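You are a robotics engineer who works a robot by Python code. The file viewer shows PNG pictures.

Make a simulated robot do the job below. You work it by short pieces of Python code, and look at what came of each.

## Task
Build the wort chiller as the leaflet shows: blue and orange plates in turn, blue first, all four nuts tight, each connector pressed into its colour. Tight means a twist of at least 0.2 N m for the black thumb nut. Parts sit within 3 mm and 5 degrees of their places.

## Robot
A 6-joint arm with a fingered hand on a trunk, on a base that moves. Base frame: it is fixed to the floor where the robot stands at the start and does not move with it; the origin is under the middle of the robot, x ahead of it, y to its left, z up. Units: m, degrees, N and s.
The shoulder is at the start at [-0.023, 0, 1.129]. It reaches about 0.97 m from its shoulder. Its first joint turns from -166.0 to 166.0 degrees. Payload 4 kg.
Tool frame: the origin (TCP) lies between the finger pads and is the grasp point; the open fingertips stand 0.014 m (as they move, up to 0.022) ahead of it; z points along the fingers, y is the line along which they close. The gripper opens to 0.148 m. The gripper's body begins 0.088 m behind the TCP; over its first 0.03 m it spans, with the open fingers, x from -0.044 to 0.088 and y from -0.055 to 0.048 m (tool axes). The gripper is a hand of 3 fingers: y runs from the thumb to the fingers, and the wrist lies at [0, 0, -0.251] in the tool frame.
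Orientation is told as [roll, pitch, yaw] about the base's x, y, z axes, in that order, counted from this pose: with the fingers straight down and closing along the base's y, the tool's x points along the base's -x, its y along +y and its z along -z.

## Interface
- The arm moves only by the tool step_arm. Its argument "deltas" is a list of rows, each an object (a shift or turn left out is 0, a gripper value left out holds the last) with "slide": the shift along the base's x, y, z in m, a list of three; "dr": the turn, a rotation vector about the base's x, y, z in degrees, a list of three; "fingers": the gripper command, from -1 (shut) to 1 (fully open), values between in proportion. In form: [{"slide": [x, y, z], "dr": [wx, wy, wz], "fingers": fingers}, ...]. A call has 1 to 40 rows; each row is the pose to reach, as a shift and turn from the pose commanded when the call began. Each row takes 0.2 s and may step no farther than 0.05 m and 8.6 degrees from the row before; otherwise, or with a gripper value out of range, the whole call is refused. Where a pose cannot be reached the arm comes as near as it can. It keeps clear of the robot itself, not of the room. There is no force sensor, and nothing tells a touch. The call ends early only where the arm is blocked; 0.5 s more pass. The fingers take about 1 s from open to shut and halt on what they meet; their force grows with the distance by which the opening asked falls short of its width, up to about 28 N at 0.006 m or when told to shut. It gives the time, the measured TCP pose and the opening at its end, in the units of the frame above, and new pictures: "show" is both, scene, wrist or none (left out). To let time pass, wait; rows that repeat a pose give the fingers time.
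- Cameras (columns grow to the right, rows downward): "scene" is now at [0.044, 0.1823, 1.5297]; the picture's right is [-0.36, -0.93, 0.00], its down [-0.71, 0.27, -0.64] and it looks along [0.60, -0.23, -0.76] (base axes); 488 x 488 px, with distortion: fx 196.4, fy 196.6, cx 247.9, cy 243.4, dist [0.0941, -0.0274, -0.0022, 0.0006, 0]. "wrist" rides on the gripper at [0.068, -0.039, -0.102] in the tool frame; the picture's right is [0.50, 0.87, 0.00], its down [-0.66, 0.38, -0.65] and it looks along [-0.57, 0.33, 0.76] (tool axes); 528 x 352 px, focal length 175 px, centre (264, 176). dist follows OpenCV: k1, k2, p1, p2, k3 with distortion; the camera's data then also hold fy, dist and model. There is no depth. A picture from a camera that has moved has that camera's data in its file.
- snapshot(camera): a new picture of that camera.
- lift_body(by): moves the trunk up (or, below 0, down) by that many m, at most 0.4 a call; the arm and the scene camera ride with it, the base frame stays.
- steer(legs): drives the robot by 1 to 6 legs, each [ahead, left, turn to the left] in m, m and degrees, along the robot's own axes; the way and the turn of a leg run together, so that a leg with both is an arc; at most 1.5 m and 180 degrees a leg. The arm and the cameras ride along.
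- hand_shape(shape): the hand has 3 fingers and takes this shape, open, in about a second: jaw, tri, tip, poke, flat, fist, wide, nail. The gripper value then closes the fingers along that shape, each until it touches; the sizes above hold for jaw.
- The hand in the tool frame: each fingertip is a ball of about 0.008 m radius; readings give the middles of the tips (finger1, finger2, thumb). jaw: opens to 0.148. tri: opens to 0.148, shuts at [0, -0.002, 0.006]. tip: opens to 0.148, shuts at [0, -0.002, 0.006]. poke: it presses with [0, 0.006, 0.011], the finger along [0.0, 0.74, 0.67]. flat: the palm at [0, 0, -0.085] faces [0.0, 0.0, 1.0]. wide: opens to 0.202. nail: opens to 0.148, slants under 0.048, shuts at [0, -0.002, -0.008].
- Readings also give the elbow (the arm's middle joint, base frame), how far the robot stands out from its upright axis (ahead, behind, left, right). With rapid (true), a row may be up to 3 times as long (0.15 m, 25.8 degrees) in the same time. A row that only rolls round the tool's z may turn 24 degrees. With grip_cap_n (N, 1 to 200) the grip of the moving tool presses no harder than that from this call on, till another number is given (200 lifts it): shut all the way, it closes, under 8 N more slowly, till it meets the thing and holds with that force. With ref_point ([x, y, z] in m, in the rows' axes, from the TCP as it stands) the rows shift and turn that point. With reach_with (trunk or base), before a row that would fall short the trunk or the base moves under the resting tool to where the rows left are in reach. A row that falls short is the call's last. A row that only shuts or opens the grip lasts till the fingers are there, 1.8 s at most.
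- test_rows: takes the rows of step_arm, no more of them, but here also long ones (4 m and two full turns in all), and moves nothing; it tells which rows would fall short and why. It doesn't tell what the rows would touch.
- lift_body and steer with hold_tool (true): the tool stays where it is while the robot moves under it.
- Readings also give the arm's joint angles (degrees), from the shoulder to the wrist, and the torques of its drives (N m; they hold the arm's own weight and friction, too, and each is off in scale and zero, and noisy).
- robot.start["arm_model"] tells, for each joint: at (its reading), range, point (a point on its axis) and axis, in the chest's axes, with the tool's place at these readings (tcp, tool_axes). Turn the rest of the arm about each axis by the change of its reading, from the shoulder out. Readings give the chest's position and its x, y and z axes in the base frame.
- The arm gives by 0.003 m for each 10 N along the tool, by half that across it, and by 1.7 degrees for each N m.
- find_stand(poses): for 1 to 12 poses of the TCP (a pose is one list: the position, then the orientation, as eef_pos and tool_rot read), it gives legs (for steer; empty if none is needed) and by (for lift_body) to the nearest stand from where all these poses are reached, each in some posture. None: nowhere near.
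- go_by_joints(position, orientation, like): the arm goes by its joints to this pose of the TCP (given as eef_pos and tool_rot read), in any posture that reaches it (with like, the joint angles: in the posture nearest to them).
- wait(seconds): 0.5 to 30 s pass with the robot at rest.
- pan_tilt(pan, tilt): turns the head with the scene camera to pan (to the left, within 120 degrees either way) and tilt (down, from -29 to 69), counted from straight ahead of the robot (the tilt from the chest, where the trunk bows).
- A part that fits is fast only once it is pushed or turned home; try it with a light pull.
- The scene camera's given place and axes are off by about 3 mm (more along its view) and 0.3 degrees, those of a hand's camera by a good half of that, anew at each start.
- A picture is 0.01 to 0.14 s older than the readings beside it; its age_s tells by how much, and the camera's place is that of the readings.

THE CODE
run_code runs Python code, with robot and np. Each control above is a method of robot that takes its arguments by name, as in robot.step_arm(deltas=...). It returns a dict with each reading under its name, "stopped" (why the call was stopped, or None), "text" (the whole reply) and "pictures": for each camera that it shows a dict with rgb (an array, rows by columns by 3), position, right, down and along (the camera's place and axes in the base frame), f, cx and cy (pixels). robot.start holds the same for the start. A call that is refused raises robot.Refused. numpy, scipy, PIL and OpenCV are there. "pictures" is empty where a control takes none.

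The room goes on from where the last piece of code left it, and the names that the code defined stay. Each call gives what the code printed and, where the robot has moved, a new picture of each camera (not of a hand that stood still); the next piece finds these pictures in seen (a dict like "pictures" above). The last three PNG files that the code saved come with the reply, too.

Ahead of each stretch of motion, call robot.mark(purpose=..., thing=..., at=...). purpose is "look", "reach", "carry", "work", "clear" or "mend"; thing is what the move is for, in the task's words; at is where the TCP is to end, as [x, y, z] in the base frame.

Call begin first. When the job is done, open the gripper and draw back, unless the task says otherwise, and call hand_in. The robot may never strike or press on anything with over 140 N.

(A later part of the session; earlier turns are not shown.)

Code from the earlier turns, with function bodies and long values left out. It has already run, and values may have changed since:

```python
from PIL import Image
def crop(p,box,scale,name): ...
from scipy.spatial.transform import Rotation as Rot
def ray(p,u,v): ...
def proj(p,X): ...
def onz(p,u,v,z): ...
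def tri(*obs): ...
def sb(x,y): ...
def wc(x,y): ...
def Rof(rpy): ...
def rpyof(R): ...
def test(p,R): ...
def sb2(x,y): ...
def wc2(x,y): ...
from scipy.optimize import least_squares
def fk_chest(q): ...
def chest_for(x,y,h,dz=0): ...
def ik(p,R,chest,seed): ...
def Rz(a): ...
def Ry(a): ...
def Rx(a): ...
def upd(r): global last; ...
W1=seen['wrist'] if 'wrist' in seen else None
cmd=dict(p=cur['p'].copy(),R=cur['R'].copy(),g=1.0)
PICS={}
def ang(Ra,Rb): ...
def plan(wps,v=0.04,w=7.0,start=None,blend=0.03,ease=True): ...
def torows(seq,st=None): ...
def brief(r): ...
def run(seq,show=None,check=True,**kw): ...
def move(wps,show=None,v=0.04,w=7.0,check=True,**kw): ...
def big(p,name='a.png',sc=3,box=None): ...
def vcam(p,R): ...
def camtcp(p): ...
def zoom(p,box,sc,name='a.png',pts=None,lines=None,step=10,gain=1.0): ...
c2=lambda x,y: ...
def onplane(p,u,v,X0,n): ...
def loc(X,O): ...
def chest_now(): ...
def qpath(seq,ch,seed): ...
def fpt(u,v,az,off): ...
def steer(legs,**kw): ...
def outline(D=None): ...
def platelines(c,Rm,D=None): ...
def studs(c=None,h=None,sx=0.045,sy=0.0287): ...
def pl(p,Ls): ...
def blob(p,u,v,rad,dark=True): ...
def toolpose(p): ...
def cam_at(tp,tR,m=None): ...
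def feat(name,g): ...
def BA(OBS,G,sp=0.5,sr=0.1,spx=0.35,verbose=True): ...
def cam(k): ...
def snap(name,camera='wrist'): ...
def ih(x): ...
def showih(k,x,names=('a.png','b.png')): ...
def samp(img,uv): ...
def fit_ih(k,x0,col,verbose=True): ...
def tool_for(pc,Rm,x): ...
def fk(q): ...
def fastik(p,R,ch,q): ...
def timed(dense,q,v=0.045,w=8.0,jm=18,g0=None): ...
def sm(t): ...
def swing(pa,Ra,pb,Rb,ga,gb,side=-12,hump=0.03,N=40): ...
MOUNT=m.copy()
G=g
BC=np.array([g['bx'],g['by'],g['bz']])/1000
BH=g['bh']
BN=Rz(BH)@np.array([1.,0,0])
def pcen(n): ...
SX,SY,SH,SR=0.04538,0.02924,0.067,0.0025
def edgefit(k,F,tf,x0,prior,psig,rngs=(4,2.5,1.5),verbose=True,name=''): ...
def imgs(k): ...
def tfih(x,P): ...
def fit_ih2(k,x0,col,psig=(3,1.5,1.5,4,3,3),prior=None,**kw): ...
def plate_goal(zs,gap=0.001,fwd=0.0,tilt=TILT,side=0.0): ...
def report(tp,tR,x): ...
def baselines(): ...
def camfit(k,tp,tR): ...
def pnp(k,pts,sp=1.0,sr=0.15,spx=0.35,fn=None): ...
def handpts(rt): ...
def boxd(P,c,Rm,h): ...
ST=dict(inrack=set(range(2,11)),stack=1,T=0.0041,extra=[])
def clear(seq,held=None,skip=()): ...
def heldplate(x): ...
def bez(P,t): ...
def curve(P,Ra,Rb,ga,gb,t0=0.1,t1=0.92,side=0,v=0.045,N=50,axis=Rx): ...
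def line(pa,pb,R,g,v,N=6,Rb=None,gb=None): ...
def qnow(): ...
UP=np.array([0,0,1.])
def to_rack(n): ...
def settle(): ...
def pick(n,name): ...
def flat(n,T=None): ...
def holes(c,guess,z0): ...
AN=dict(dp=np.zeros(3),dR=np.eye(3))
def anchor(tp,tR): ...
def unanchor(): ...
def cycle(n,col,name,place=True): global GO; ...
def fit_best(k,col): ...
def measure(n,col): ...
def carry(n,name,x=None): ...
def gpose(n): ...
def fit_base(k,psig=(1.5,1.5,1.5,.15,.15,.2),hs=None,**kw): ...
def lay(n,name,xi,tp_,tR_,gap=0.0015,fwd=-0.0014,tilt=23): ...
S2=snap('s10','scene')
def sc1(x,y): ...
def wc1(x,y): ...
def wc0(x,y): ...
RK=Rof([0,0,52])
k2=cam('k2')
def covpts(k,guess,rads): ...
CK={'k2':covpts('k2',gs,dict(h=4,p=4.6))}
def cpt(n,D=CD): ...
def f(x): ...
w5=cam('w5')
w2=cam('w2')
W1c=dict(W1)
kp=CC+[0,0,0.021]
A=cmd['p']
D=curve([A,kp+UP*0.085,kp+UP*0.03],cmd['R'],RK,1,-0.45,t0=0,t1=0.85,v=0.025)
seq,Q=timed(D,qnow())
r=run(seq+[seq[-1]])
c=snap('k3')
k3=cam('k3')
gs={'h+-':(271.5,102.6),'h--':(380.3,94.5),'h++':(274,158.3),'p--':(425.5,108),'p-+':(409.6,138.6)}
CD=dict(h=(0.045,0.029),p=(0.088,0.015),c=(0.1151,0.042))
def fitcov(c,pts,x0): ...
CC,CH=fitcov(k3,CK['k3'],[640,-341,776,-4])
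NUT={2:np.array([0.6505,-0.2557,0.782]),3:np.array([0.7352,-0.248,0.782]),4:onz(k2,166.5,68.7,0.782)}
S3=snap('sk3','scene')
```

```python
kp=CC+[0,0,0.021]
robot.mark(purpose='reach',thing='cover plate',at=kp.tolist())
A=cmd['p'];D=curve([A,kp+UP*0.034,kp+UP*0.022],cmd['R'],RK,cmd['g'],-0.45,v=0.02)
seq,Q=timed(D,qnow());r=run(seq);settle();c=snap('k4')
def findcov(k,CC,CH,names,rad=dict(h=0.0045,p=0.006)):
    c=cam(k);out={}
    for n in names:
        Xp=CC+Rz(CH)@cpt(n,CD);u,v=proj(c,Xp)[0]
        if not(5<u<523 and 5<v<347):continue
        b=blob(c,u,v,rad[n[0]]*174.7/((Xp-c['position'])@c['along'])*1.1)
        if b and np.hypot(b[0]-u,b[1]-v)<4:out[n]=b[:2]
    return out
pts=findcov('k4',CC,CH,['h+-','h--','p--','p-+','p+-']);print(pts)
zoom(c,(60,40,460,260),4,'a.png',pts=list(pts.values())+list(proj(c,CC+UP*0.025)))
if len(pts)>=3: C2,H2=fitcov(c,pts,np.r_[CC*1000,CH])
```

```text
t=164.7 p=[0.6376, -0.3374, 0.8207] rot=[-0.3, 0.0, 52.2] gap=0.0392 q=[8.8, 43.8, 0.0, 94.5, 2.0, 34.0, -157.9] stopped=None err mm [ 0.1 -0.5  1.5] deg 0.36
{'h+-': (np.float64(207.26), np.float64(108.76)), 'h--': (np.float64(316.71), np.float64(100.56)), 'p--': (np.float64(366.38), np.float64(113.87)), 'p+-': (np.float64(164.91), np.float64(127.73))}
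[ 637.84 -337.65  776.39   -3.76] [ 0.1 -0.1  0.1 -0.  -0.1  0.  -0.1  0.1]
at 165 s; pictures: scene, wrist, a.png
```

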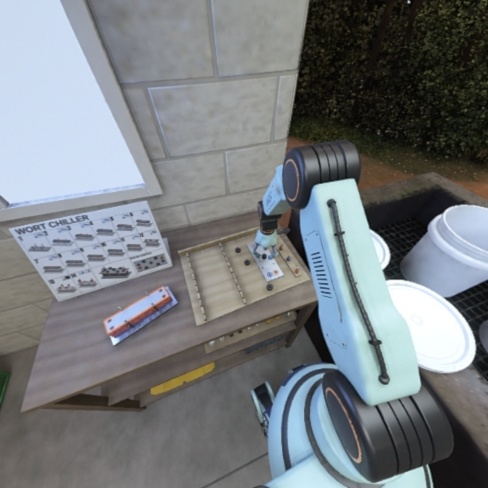

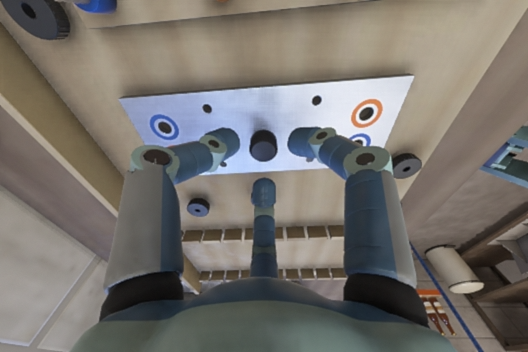

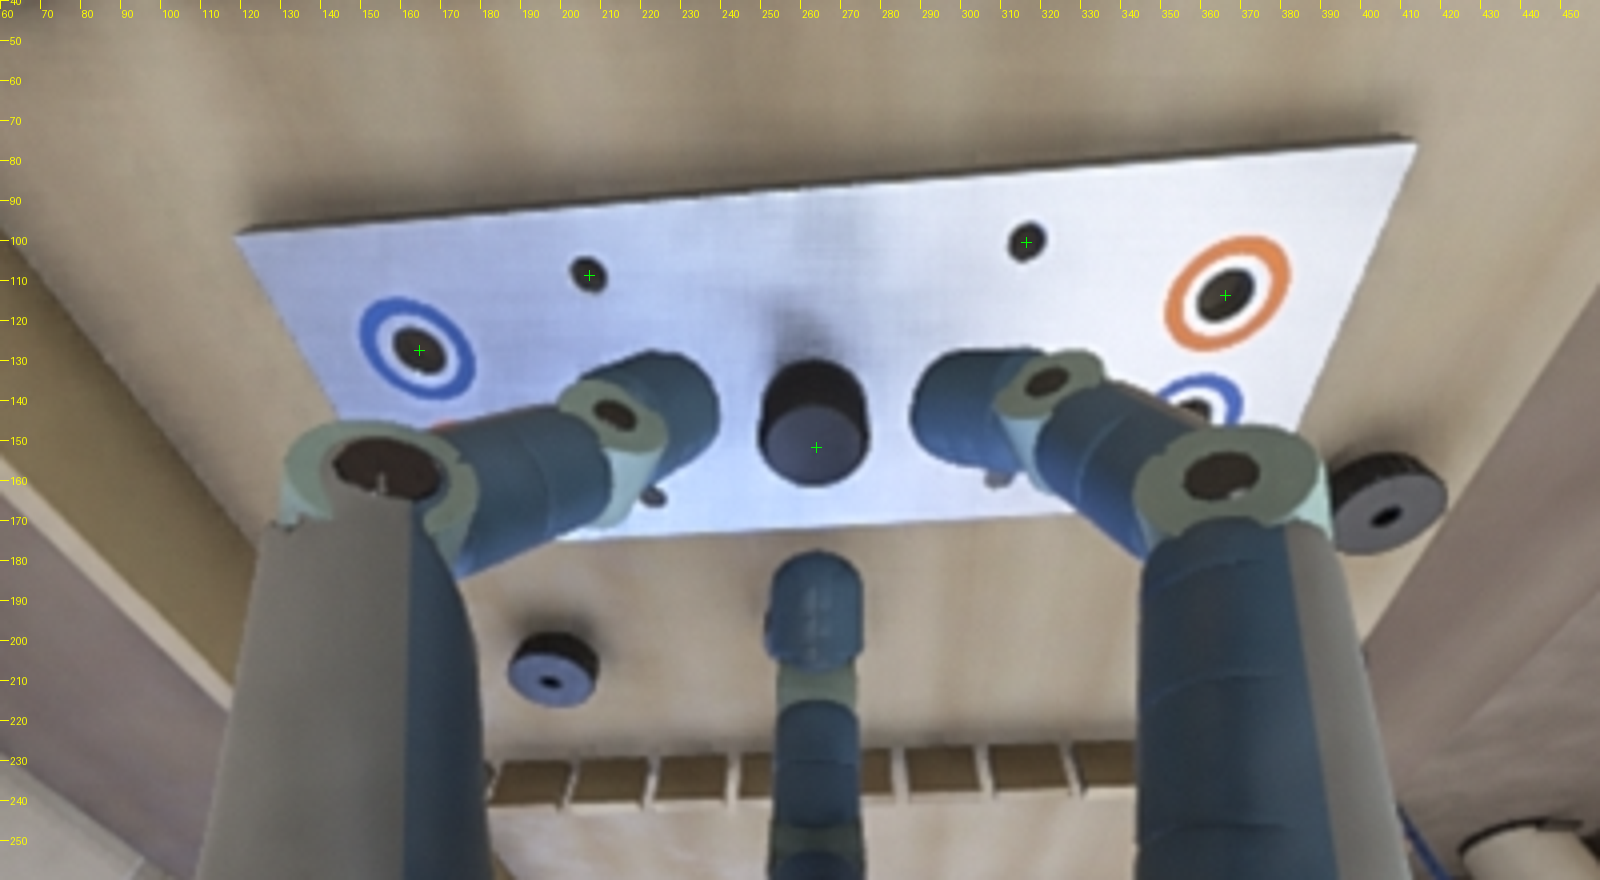

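```python
kp=np.array([0.6377,-0.3372,0.7965])
r=run(plan([(kp,RK,-0.5)],v=0.011)+[(kp,RK,-0.5),(kp,RK,-1)]);print(r['fingertips'],r['joint torques'])
settle();c=snap('k5');zoom(c,(60,40,460,260),4,'a.png')
if 0.015<r['finger_gap']<0.03:
    robot.mark(purpose='carry',thing='cover plate',at=(BC+UP*0.072).tolist())
    r=move([(kp+UP*0.012,RK),(kp+UP*0.05,RK)],v=[0.007,0.02]);print(r['fingertips'],r['joint torques'])
    settle();c=snap('k6');zoom(c,(60,40,460,260),4,'b.png')
```

```text
t=167.0 p=[0.6367, -0.3379, 0.7974] rot=[-0.3, 0.0, 52.3] gap=0.0182 q=[8.9, 46.6, 0.0, 93.7, 2.1, 32.1, -158.2] stopped=None err mm [-1.  -0.7  0.9] deg 0.42
[[0.0123, 0.0083, 0.0058], [-0.0149, 0.0094, 0.006], [-0.0003, -0.0165, 0.0056]] [-0.17, -21.62, -0.65, -4.99, 0.13, 0.18, -0.08]
t=168.5 p=[0.637, -0.3374, 0.8478] rot=[-0.3, 0.0, 52.2] gap=0.0184 q=[8.9, 40.8, 0.0, 94.9, 1.8, 36.7, -157.8] stopped=None err mm [-0.7 -0.2  1.3] deg 0.36
[[0.0131, 0.0078, 0.0053], [-0.0149, 0.0094, 0.006], [-0.0003, -0.0165, 0.0056]] [-0.09, -22.89, -0.6, -6.17, 0.09, 0.13, -0.12]
at 168 s; pictures: scene, wrist, a.png, b.png
```

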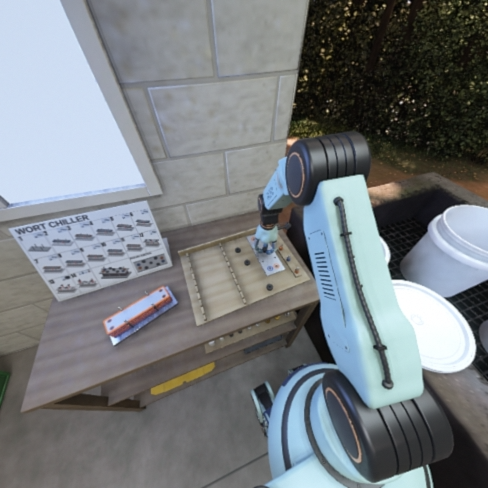

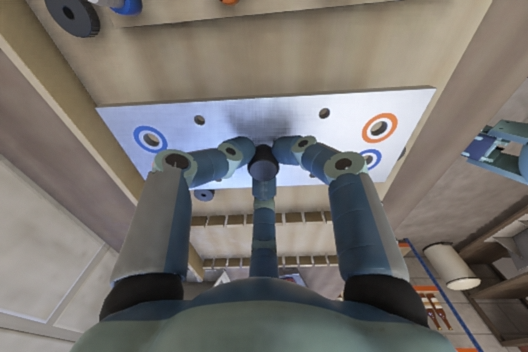

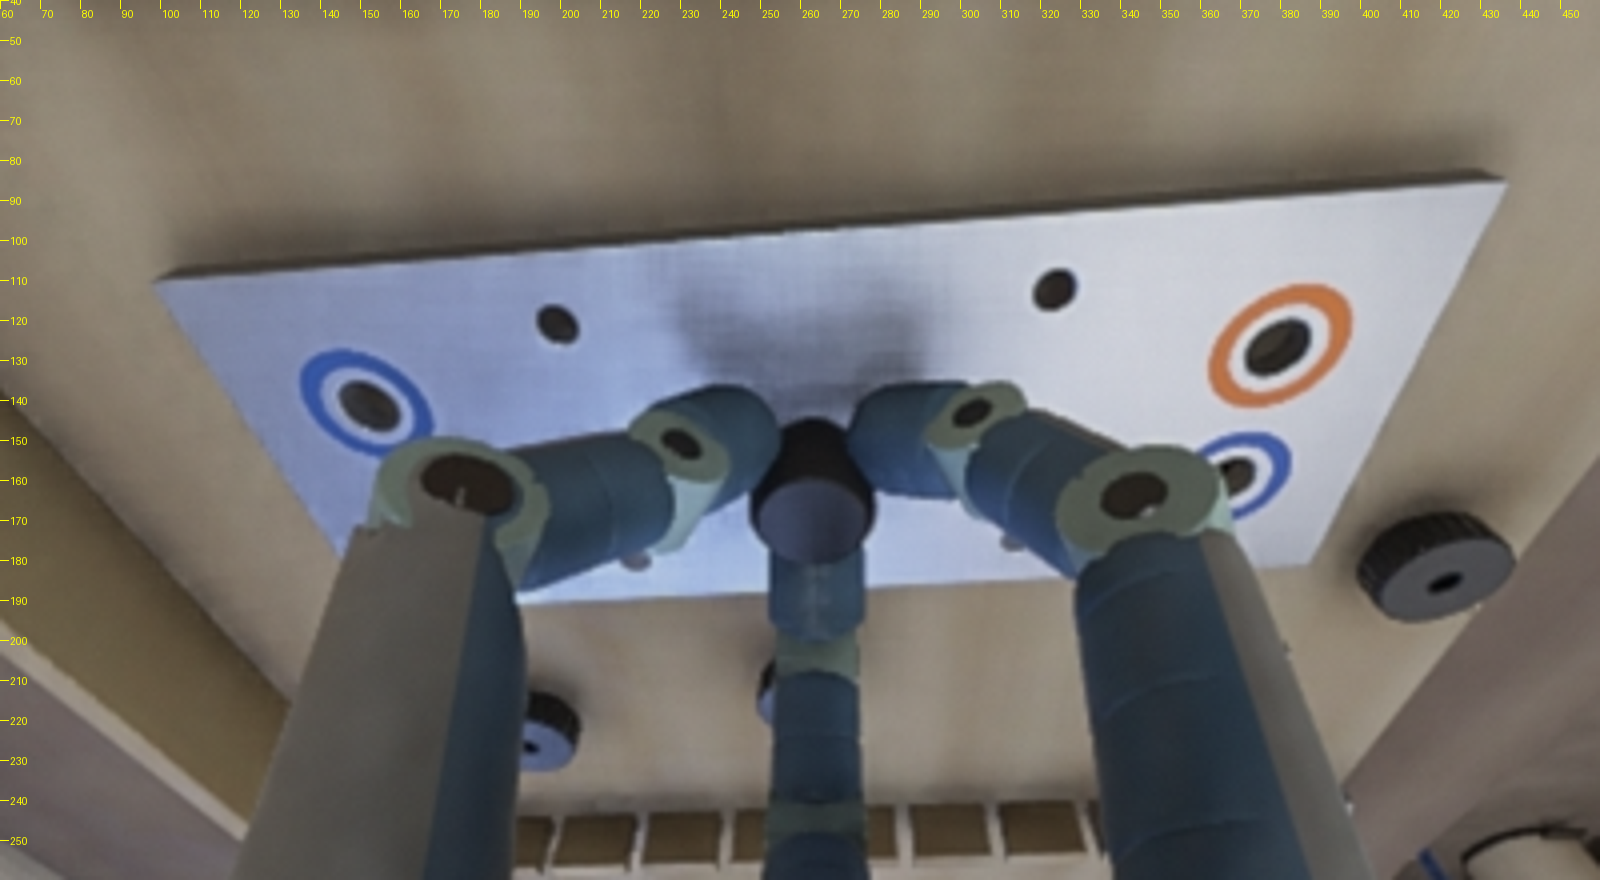

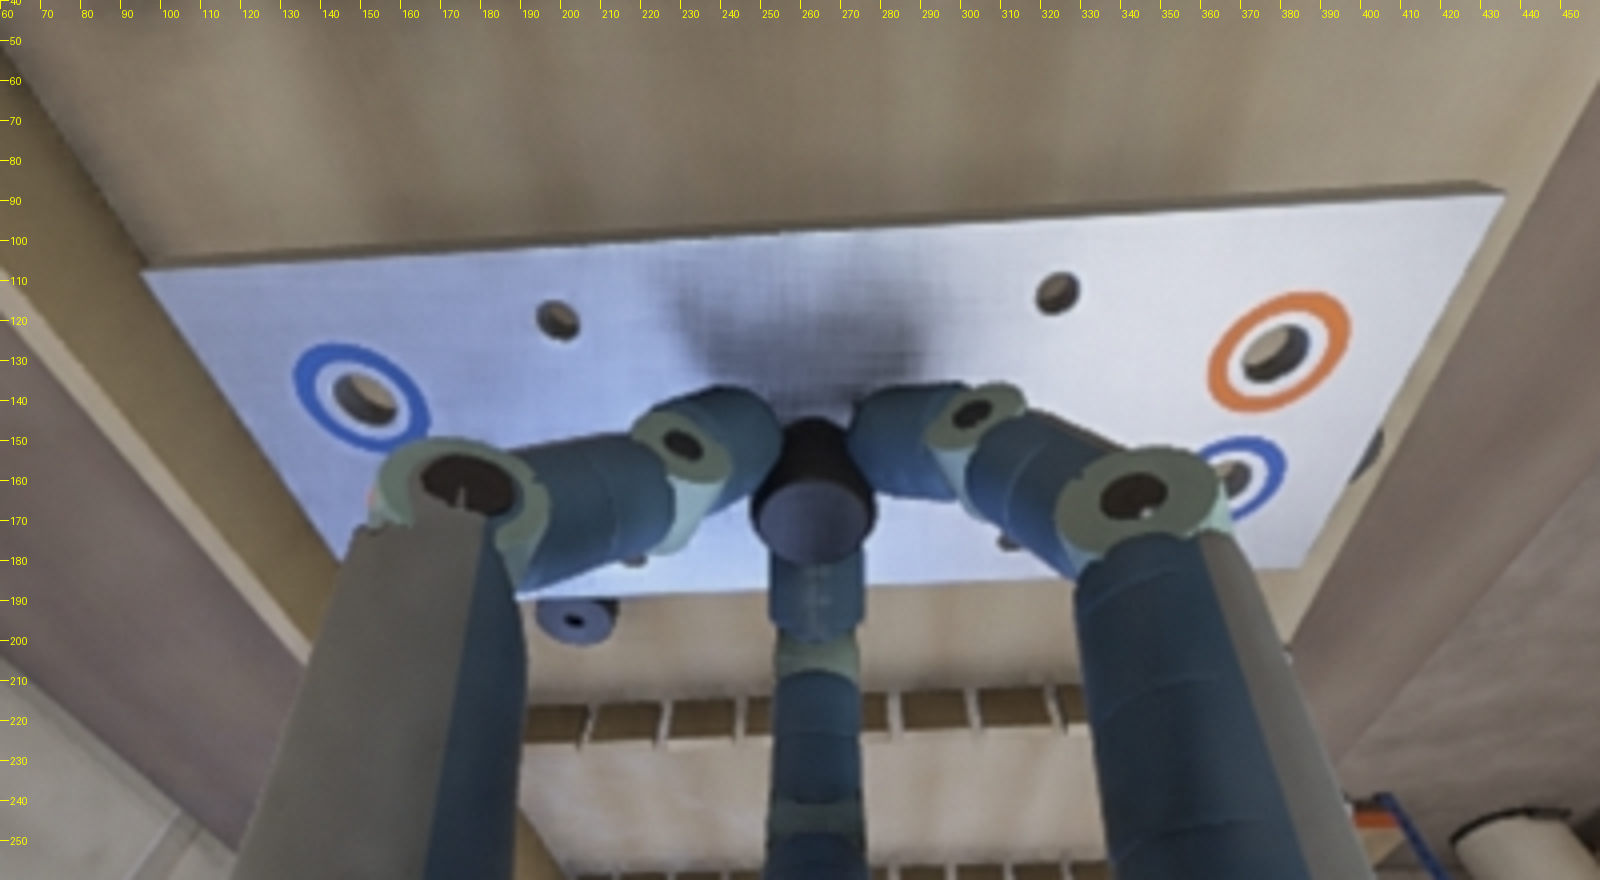

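```python
RC0=RK.T@Rz(CH)
def cih(x): return np.array(x[:3])/1000,Rot.from_rotvec(x[3:6],degrees=True).as_matrix()@RC0
def tfc(x,P):
    cc,Rm=cih(x);return cc+P@Rm.T
def fit_cov(k,x0,**kw):
    Y,C,rgb=imgs(k);B_=rgb[...,2];L,W=CD['c'];F=[]
    for a in np.linspace(-.108,.108,24):F.append(('near',[a,-W,0],[1,0,0],[0,-1,0],B_,'fall',.3,10))
    for b in np.linspace(-.038,.02,8):F.append(('e1',[L,b,0],[0,1,0],[1,0,0],B_,'fall',.3,8))
    for b in np.linspace(-.038,.038,9):F.append(('e2',[-L,b,0],[0,1,0],[-1,0,0],B_,'fall',.3,8))
    for a in np.r_[np.linspace(.018,.06,6),np.linspace(-.048,-.018,5)]:F.append(('far',[a,W,0],[1,0,0],[0,1,0],B_,'fall',.3,8))
    for n,rad in(('h+-',.0036),('h--',.0036),('p+-',.005),('p--',.005)):
        for t in np.radians(np.arange(0,360,40)):
            e=np.array([np.cos(t),np.sin(t),0]);F.append(('notch',cpt(n,CD)+e*rad,[-e[1],e[0],0],-e,B_,'fall',.4,10))
    return edgefit(k,F,tfc,x0,np.array([0,0,21,0,0,0.]),np.array([3,3,3,4,4,4.]),name='cov',**kw)[0]
x5=fit_cov('k5',[0,0,21,0,0,0]);xc=fit_cov('k6',x5)
def cover_goal(ztop,x):
    cc,Ri=cih(x);Rm=Rz(BH-90);R=Rm@Ri.T;return BC*[1,1,0]+UP*ztop-R@cc,R
pb,Rb_=cover_goal(0.867,xc);print(pb,rpyof(Rb_))
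ST['extra']=[('conn',np.array([0.612,-0.433,0.793]),Rz(-3.7),np.array([.115,.011,.023])),('rim',np.array([0.812,-0.24,0.785]),Rz(-3.8),np.array([.004,.27,.022])),('racks',np.array([0.65,-0.092,0.78]),Rz(-3.8),np.array([.17,.08,.012]))]
held=np.array([np.r_[tfc(xc,np.array([[a,b,-0.003]]))[0],0.003] for a in np.linspace(-.112,.112,30) for b in(-.039,-.029,0,.029,.039)])
A=cmd['p'];D=curve([A,A+UP*0.07,pb+UP*0.04,pb],cmd['R'],Rb_,-1,-1,t0=0.1,t1=0.85,v=0.035)
seq,Q=timed(D,qnow(),w=6);print(len(seq),clear(seq,held),Q[-1].round(0))
```

```text
cov [-1.02  0.39 20.4  -0.33  0.16  0.18] {'near': (24, 0.0, 0.08), 'e1': (8, 0.14, 0.2), 'e2': (9, 0.1, 0.09), 'far': (11, -0.0, 0.15), 'notch': (35, 0.44, 0.39)}
cov [-0.82  0.33 20.22  0.52  0.63  1.26] {'near': (24, 0.04, 0.17), 'e1': (8, 0.0, 0.0), 'e2': (9, 0.0, 0.14), 'far': (11, 0.09, 0.15), 'notch': (35, 0.63, 0.39)}
[0.6269 0.1957 0.8872] [  0.5127  -0.6385 -20.6924]
17 rim:57 rim:66 rim:73 racks:74 racks:79 racks:83 racks:86 racks:88 stack:82 stack:68 stud:46 stud:43 stud:42 stud:41 stud:37 stud:29 stud:20 [-43.  53.  64.  -6.  57. -28.]
at 168 s; pictures: none, as the robot has not moved
```

```python
r=run(seq);settle();c=snap('k7')
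xc=fit_cov('k7',xc)
def fit_base2(k,psig=(1.5,1.5,1.5,.12,.12,.3),amax=-0.031,**kw):
    Y,C,rgb=imgs(k);B_=rgb[...,2];tp,tR=toolpose(PICS[k]);bw,bl=G['bw']/1000,G['bl']/1000;F=[]
    for a in np.linspace(-.045,amax,7):F.append(('end',[a,-bl,0],[1,0,0],[0,-1,0],B_,'fall',.25,8));F.append(('lend',[a,bl,0],[1,0,0],[0,1,0],B_,'fall',.25,8))
    for b in np.linspace(-.11,.11,26):F.append(('near',[-bw,b,0],[0,1,0],[-1,0,0],B_,'fall',.3,8))
    def pose(x):return tp+x[:3]/1000,Rot.from_rotvec(x[3:],degrees=True).as_matrix()@tR
    def tf(x,P):
        a,R=pose(x);return (BC+P@Rz(BH).T-a)@R
    x,st=edgefit(k,F,tf,np.zeros(6),np.zeros(6),np.array(psig),name='base',**kw);return (*pose(x),x,st)
tp_,tR_,xb,stb=fit_base2('k7')
def covrep(tp,tR,x):
    for n in('h+-','h--','h++','h-+'):print(n,(Rz(BH).T@(tp+tR@tfc(x,cpt(n,CD)[None])[0]-BC)*1000).round(1),end=' ')
    print()
covrep(tp_,tR_,xc)
c=camfit('k7',tp_,tR_);zoom(c,(90,30,440,200),5,'a.png',lines=pl(c,baselines()))
```

```text
t=172.3 p=[0.6265, 0.1965, 0.8885] rot=[0.3, -0.6, -20.6] gap=0.0189 q=[-43.6, 53.0, 0.0, 64.1, -6.5, 57.2, -27.8] stopped=None err mm [-0.4  0.8  1.3] deg 0.23
cov [-0.68  0.34 20.29  0.62  0.64  1.75] {'near': (24, 0.0, 0.15), 'e1': (7, -0.01, 0.66), 'e2': (9, -0.0, 0.04), 'far': (11, -0.08, 0.14), 'notch': (36, 0.35, 0.39)}
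base [ 0.74  0.23  0.48  0.01 -0.01 -0.15] {'end': (7, -0.01, 0.03), 'lend': (7, 0.0, 0.0), 'near': (26, 0.0, 0.08)}
h+- [-28.6 -44.3  94.8] h-- [-27.7  45.7  94.5] h++ [ 29.4 -44.9  94.7] h-+ [30.3 45.1 94.3]
at 172 s; pictures: scene, wrist, a.png
```

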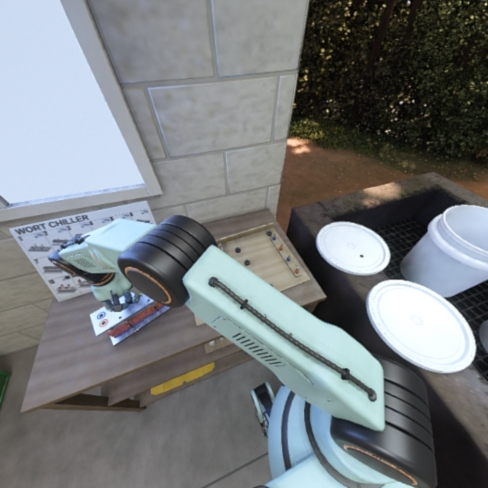

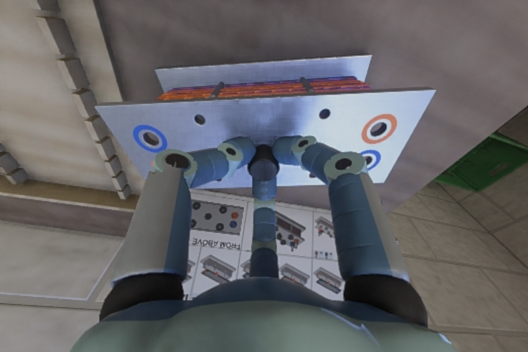

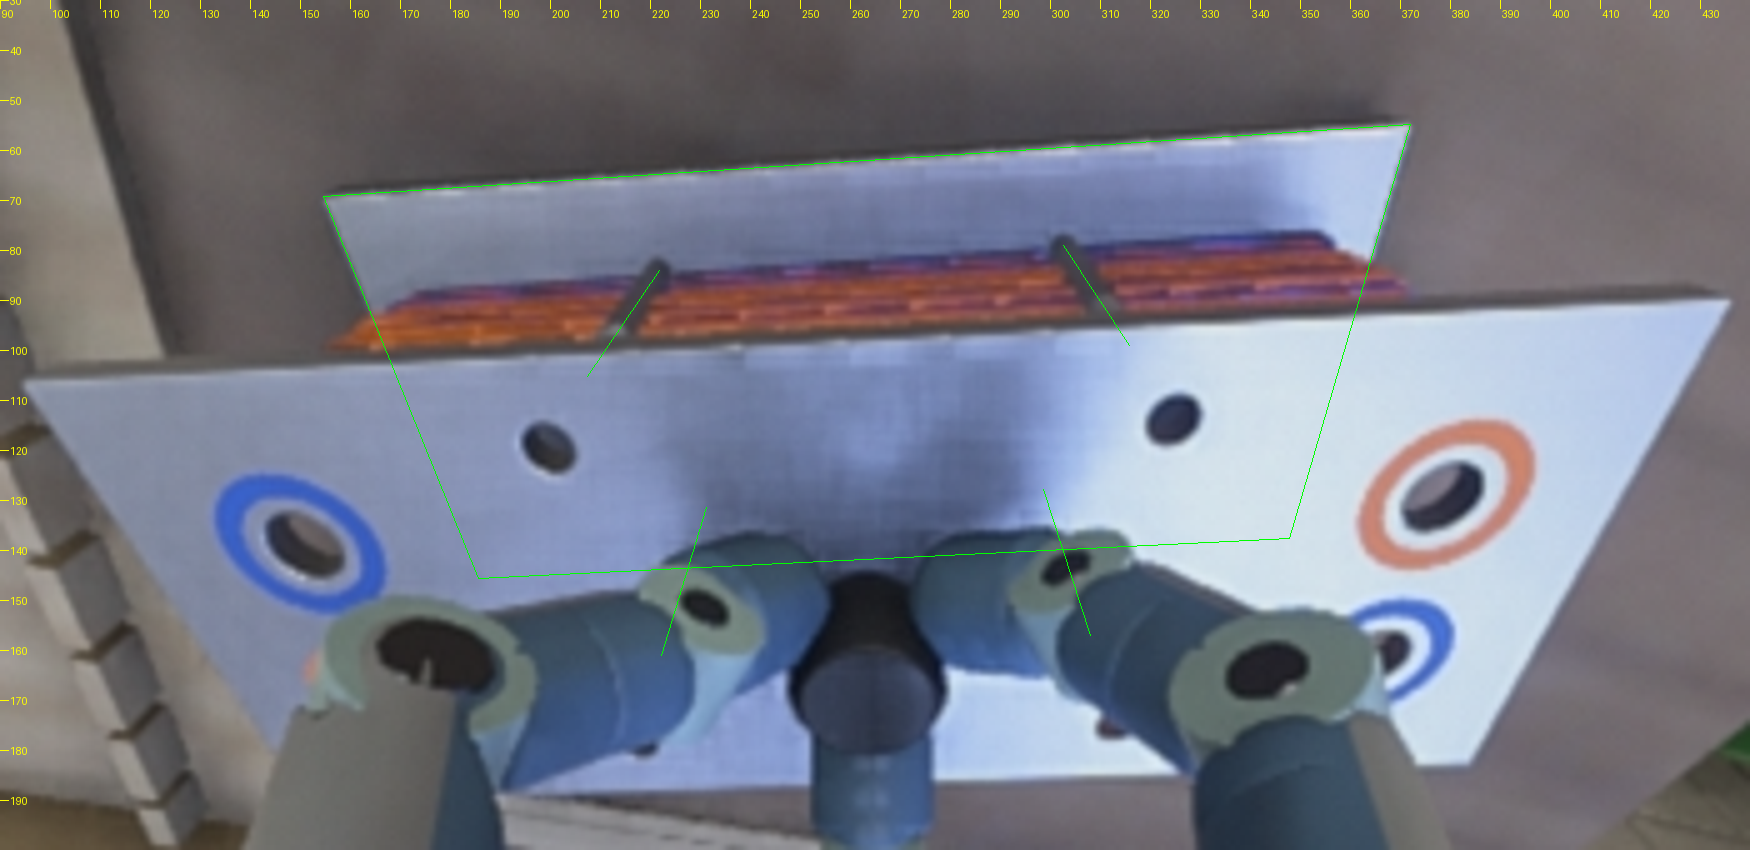

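```python
anchor(tp_,tR_)
p0,Rb_=cover_goal(0.852,xc);p1,_=cover_goal(0.837,xc);o=-BN*0.0005
r=move([(p0+o,Rb_),(p1+o,Rb_)],v=[0.006,0.004]);settle();c=snap('k8');print(r['fingertips'],r['joint torques'])
x8=fit_cov('k8',xc);zoom(c,(90,30,440,200),5,'a.png')
```

```text
t=174.2 p=[0.6261, 0.1952, 0.8567] rot=[0.8, -0.6, -20.1] gap=0.0189 q=[-43.2, 55.2, 0.0, 65.4, -6.4, 53.2, -28.4] stopped=None err mm [-0.4 -0.3 -0.6] deg 0.22
[[0.0134, 0.0081, 0.0058], [-0.0149, 0.0094, 0.006], [-0.0003, -0.0165, 0.0056]] [-3.49, -26.77, -0.72, -7.36, 0.06, 0.0, -0.05]
cov [-0.73  0.4  20.32  0.61  0.66  2.04] {'near': (24, 0.01, 0.16), 'e1': (6, -0.05, 0.25), 'e2': (9, -0.0, 0.04), 'far': (11, -0.01, 0.16), 'notch': (34, 0.51, 0.25)}
at 174 s; pictures: scene, wrist, a.png
```

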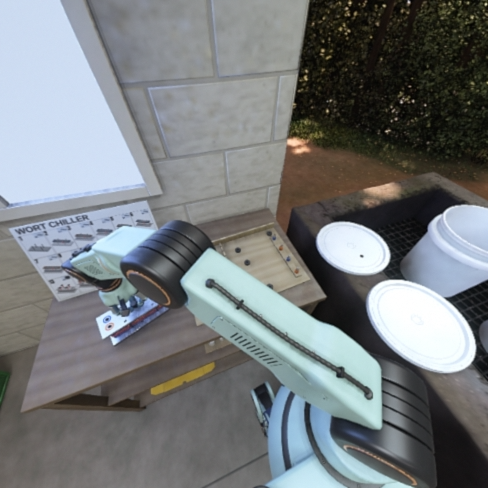

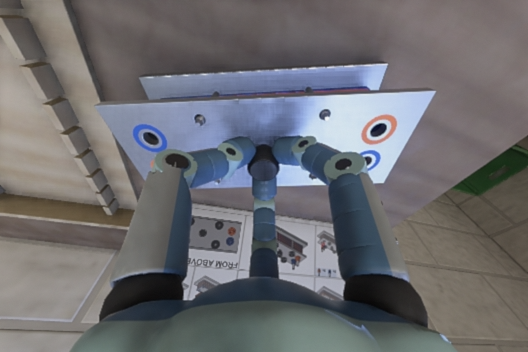

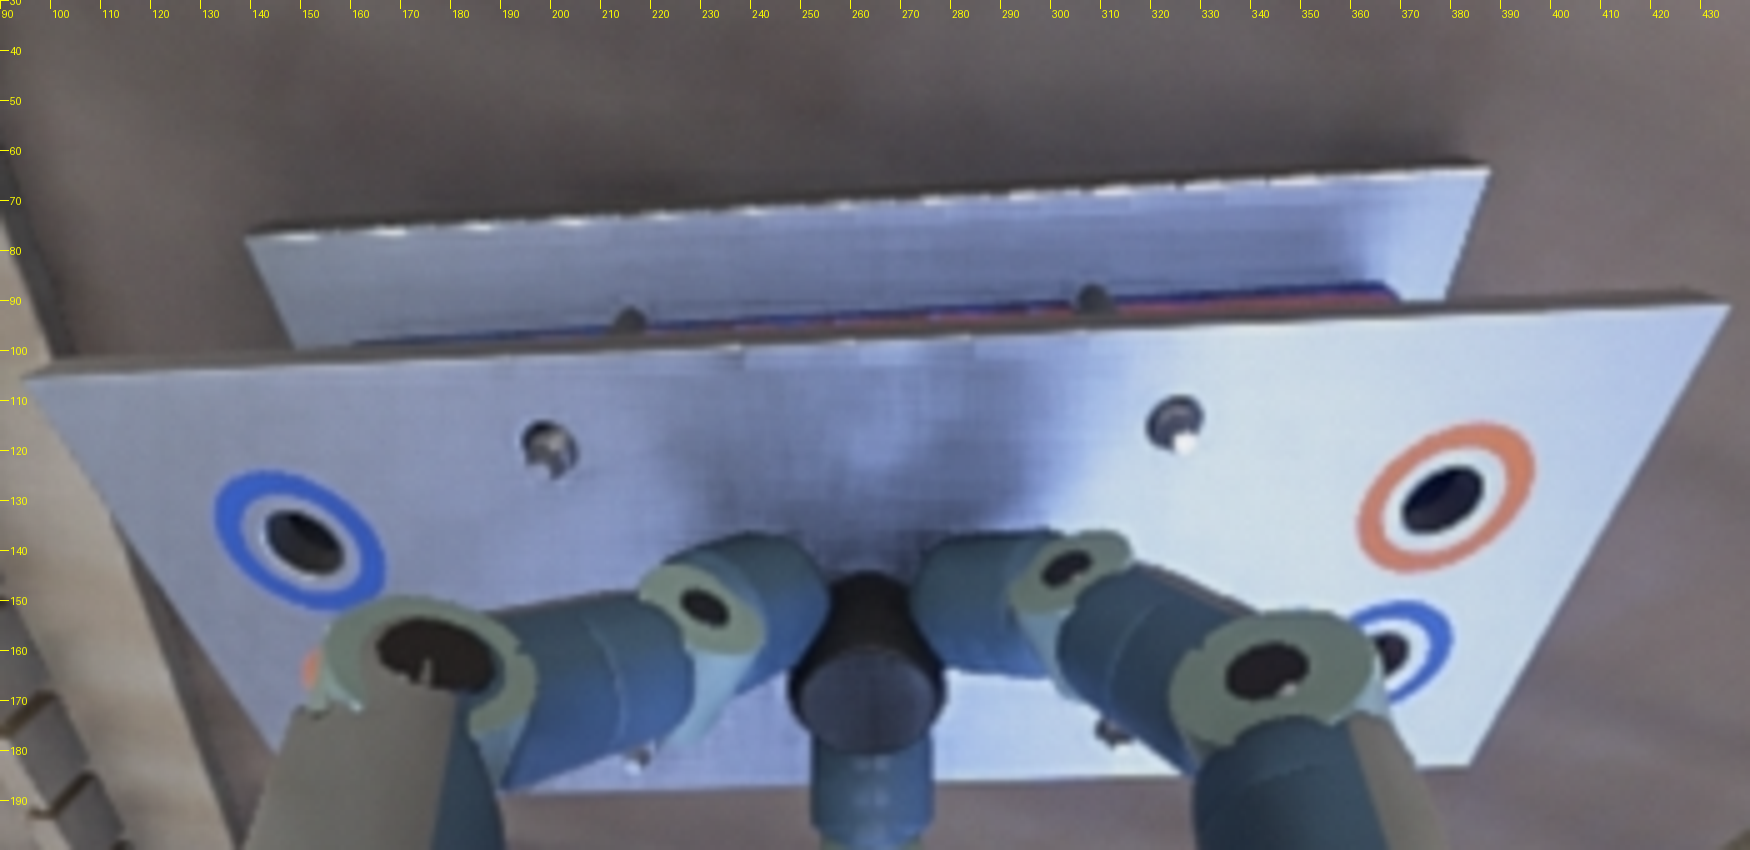

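```python
p2,_=cover_goal(0.8253,xc)
r=move([(p2+o,Rb_)],v=0.004);settle();c=snap('k9');print(r['fingertips'],r['joint torques'])
zoom(c,(90,30,440,200),4,'a.png')
robot.mark(purpose='clear',thing='cover plate',at=(p2+o+UP*0.05).tolist())
r=run([(p2+o,Rb_,-0.52)]+plan([(p2+o+UP*0.05,Rb_,-0.42)],v=0.018,start=dict(p=p2+o,R=Rb_,g=-0.52)));settle();c=snap('k10')
zoom(c,(90,30,440,200),5,'b.png')
```

```text
t=175.2 p=[0.6254, 0.1955, 0.8478] rot=[0.9, -0.7, -20.1] gap=0.0183 q=[-43.1, 56.1, 0.0, 65.2, -6.5, 52.4, -28.5] stopped=None err mm [-1.1  0.   2.2] deg 0.31
[[0.0134, 0.0081, 0.0058], [-0.0149, 0.0094, 0.006], [-0.0003, -0.0165, 0.0056]] [-2.71, -21.62, -0.58, -5.79, 0.04, -0.01, -0.01]
t=177.2 p=[0.6242, 0.1936, 0.8945] rot=[0.8, -0.6, -20.1] gap=0.0414 q=[-43.4, 51.6, 0.0, 65.8, -6.2, 56.3, -28.6] stopped=None err mm [-2.3 -1.9 -1.1] deg 0.22
at 177 s; pictures: scene, wrist, a.png, b.png
```

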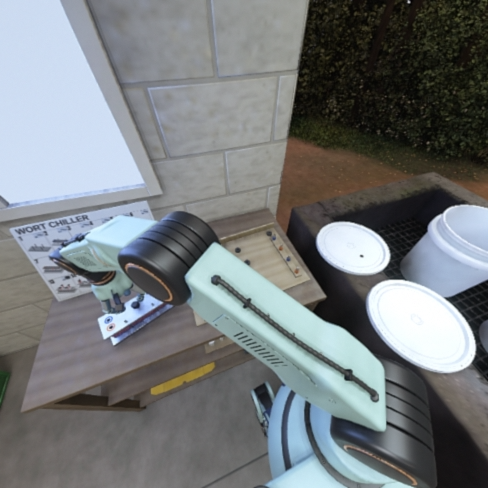

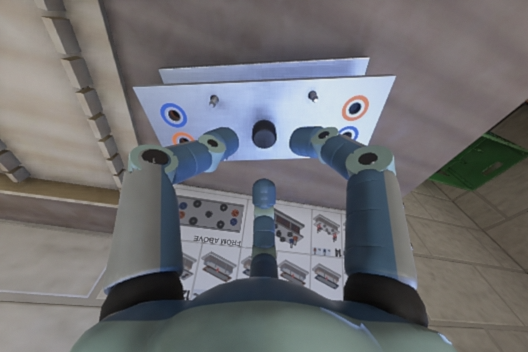

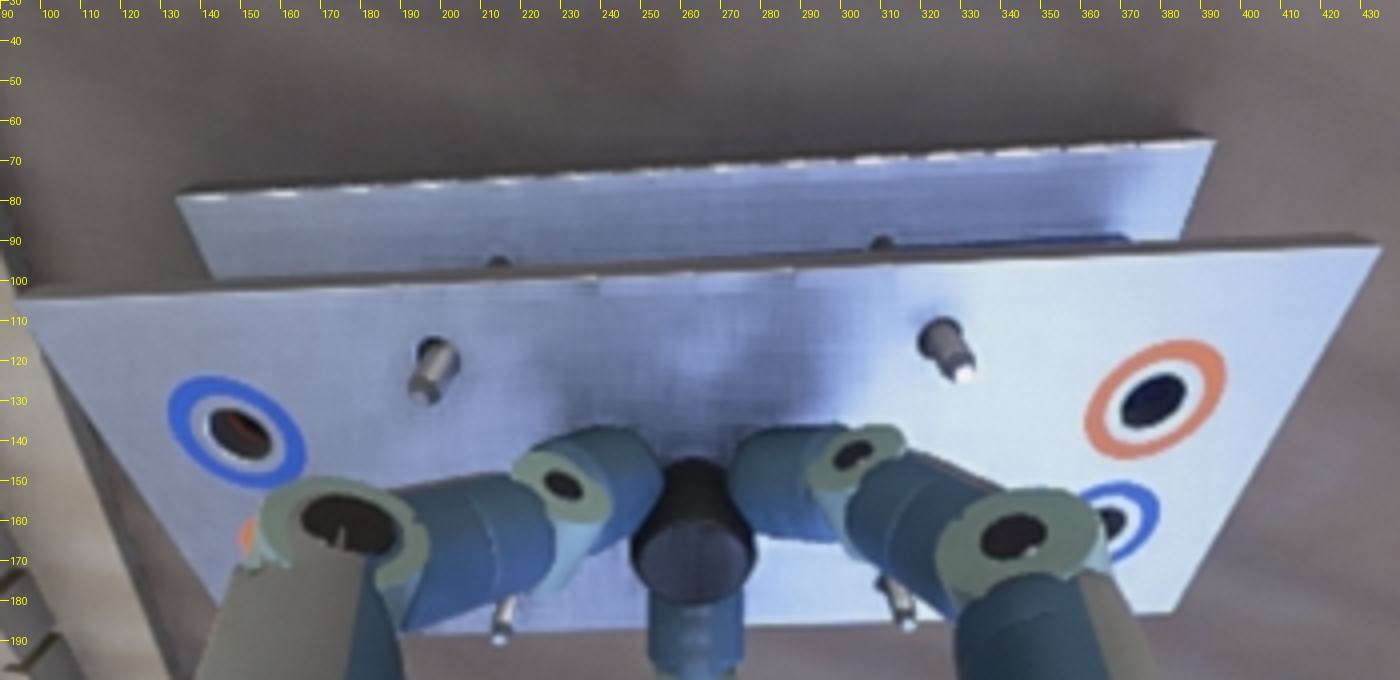

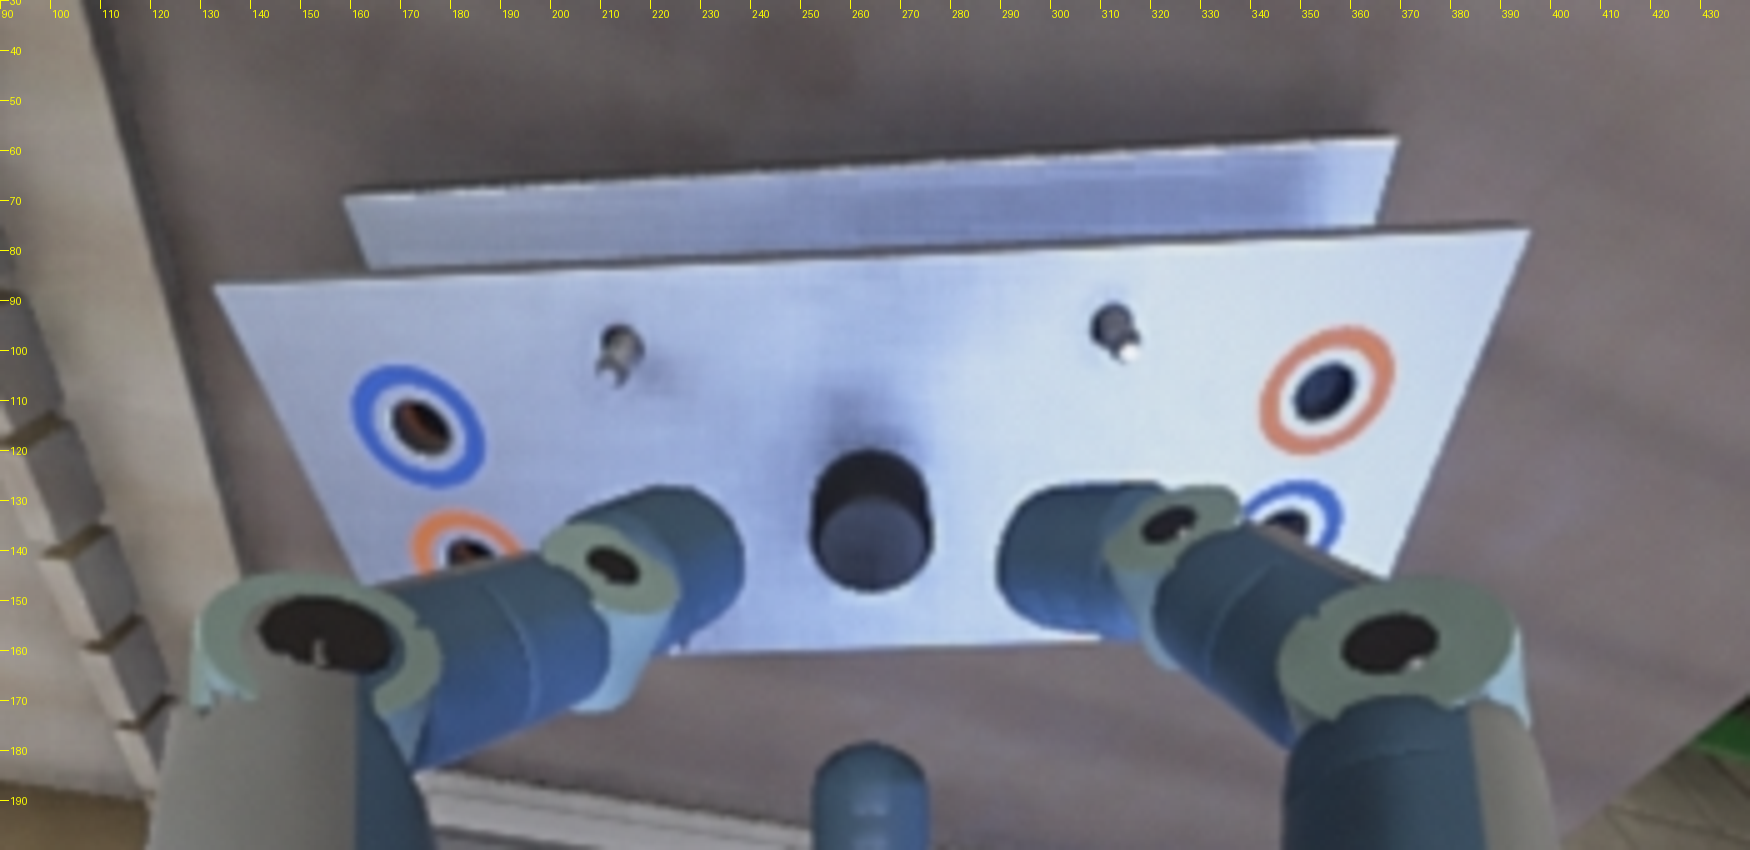

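```python
for nm,th,f1 in [('gap18',((230,150.8),(177,162)),((303,142.7),(343.5,163.7))),('gap39',((213.7,143.3),(156.5,157)),((322,135.2),(365.5,159)))]:
    print(nm,'thumb',[fpt(*q,-90,o) for q,o in zip(th,(0.0075,0.0085))],'f1',[fpt(*q,30,o) for q,o in zip(f1,(0.0075,0.0085))])
for k,x0 in(('k9',x8),('k10',x8+[0,0,48,0,0,0])):
    Y=None
    x=edgefit.__globals__['fit_cov'](k,x0) if k=='k9' else None
x9=fit_cov('k9',x8);c=cam('k9');covrep(c['tp'],c['tR'],x9)
k9,k10=cam('k9'),cam('k10')
pts=findcov('k10',BC*[1,1,0]+UP*0.8265,BH-90,['p+-','p--']);pts.update({'c+-':(132.6,87.0),'c--':(396.2,75.9)});CV,CVH=fitcov(k10,pts,[627,195,826,BH-90])
for n,a,b in[('t1',(195.6,128.3),(212.3,105.5)),('t2',(330.8,123),(315.8,100.4))]:
    print(n,tri((k9,*a),(k10,*b)))
zoom(k9,(185,100,235,200),12,'a.png');zoom(k9,(295,100,345,200),12,'b.png')
```

```text
gap18 thumb [(np.float64(27.8), np.float64(-12.7)), (np.float64(49.3), np.float64(-40.1))] f1 [(np.float64(32.8), np.float64(-7.5)), (np.float64(46.9), np.float64(-39.9))]
gap39 thumb [(np.float64(38.1), np.float64(-12.7)), (np.float64(57.1), np.float64(-41.9))] f1 [(np.float64(44.5), np.float64(-8.9)), (np.float64(55.3), np.float64(-42.2))]
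cov [-0.78  0.18 20.03  0.91  0.75  2.24] {'near': (24, 0.09, 0.17), 'e1': (7, -0.01, 0.05), 'e2': (9, 0.0, 0.04), 'far': (10, 0.0, 0.19), 'notch': (33, 0.49, 0.39)}
cov [-0.78  0.18 20.03  0.91  0.75  2.24] {'near': (24, 0.09, 0.17), 'e1': (7, -0.01, 0.05), 'e2': (9, 0.0, 0.04), 'far': (10, 0.0, 0.19), 'notch': (33, 0.49, 0.39)}
h+- [-30.2 -45.3  53.4] h-- [-29.5  44.7  53.3] h++ [ 27.8 -45.8  53.2] h-+ [28.5 44.2 53.1] 
[626.92 195.29 828.41 -78.14] [ 0.  -0.  -0.2  0.1  0.  -0.   0.1 -0. ]
t1 (array([0.6109, 0.1447, 0.8361]), [0.0002, 0.0002])
t2 (array([0.5909, 0.2354, 0.8371]), [0.0001, 0.0001])
at 177 s; pictures: a.png, b.png
```

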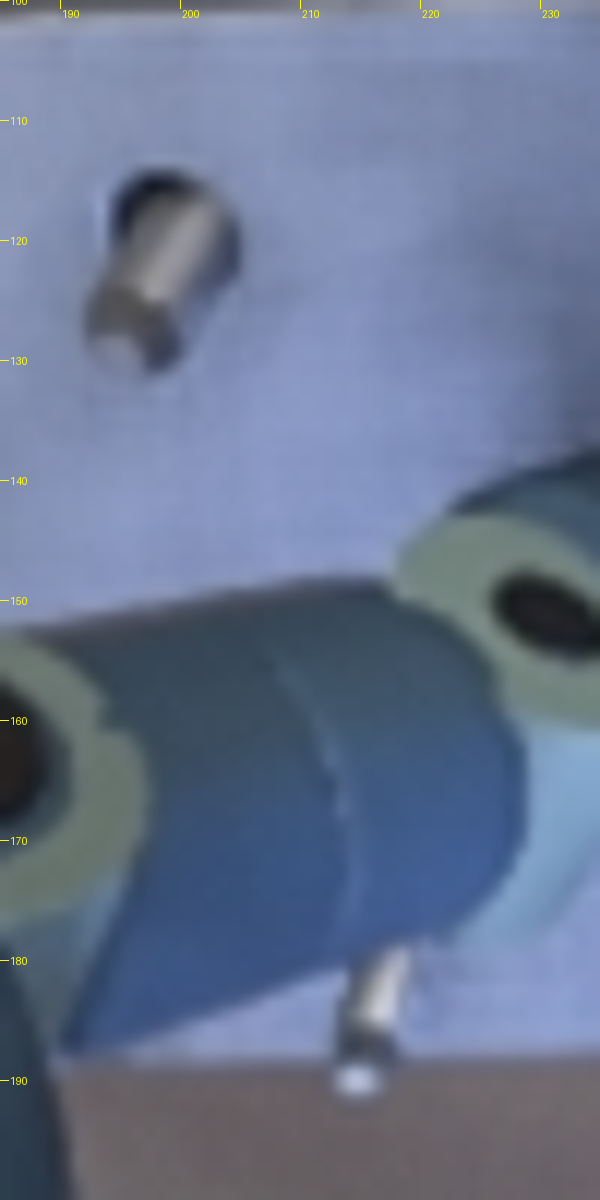

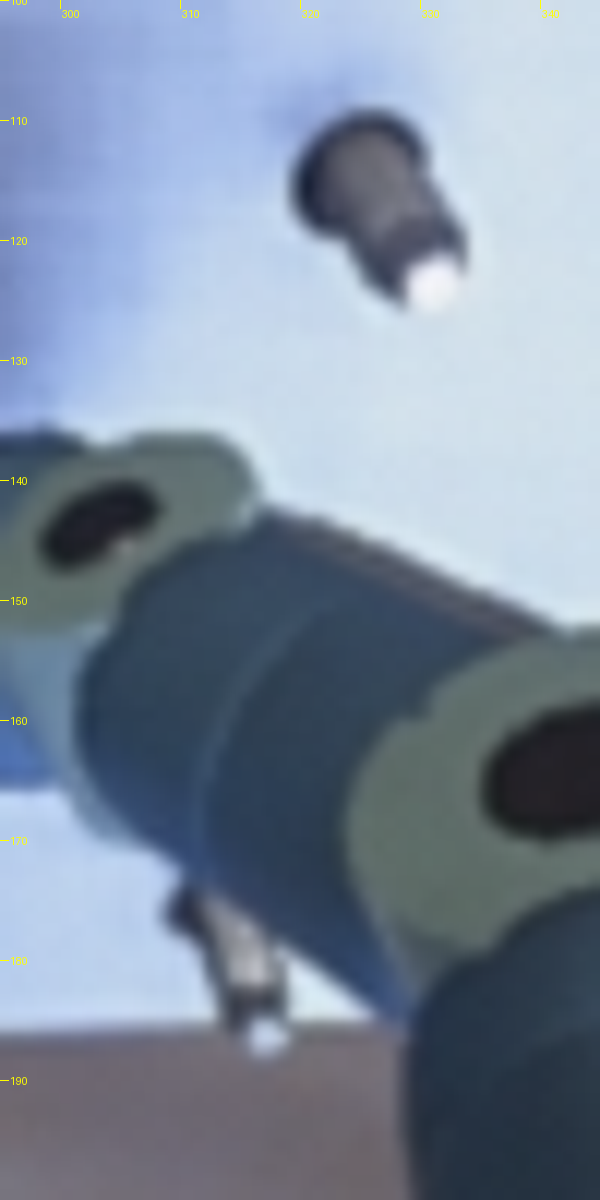

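```python
s=snap('s11','scene'); c=snap('k11')
Image.fromarray(s['rgb']).resize((976,976),Image.BICUBIC).save('a.png')
Image.fromarray(c['rgb']).resize((1056,704),Image.BICUBIC).save('b.png')
print(CD,CV,CVH,NUT,ST,AN)
```

```text
{'h': (0.045, 0.029), 'p': (0.088, 0.015), 'c': (0.1151, 0.042)} [0.6269 0.1953 0.8284] -78.13860706600715 {2: array([ 0.6505, -0.2557,  0.782 ]), 3: array([ 0.7352, -0.248 ,  0.782 ]), 4: array([ 0.7622, -0.4402,  0.782 ])} {'inrack': set(), 'stack': 10, 'T': 0.0045, 'extra': [('conn', array([ 0.612, -0.433,  0.793]), array([[ 0.9979,  0.0645,  0.    ],
       [-0.0645,  0.9979, -0.    ],
       [-0.    ,  0.    ,  1.    ]]), array([0.115, 0.011, 0.023])), ('rim', array([ 0.812, -0.24 ,  0.785]), array([[ 0.9978,  0.0663,  0.    ],
       [-0.0663,  0.9978, -0.    ],
       [-0.    ,  0.    ,  1.    ]]), array([0.004, 0.27 , 0.022])), ('racks', array([ 0.65 , -0.092,  0.78 ]), array([[ 0.9978,  0.0663,  0.    ],
       [-0.0663,  0.9978, -0.    ],
       [-0.    ,  0.    ,  1.    ]]), array([0.17 , 0.08 , 0.012]))]} {'dp': array([0.0009, 0.0006, 0.0016]), 'dR': array([[ 1.    ,  0.0023,  0.0014],
       [-0.0023,  1.    ,  0.0028],
       [-0.0014, -0.0028,  1.    ]])}
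at 177 s; pictures: a.png, b.png
```

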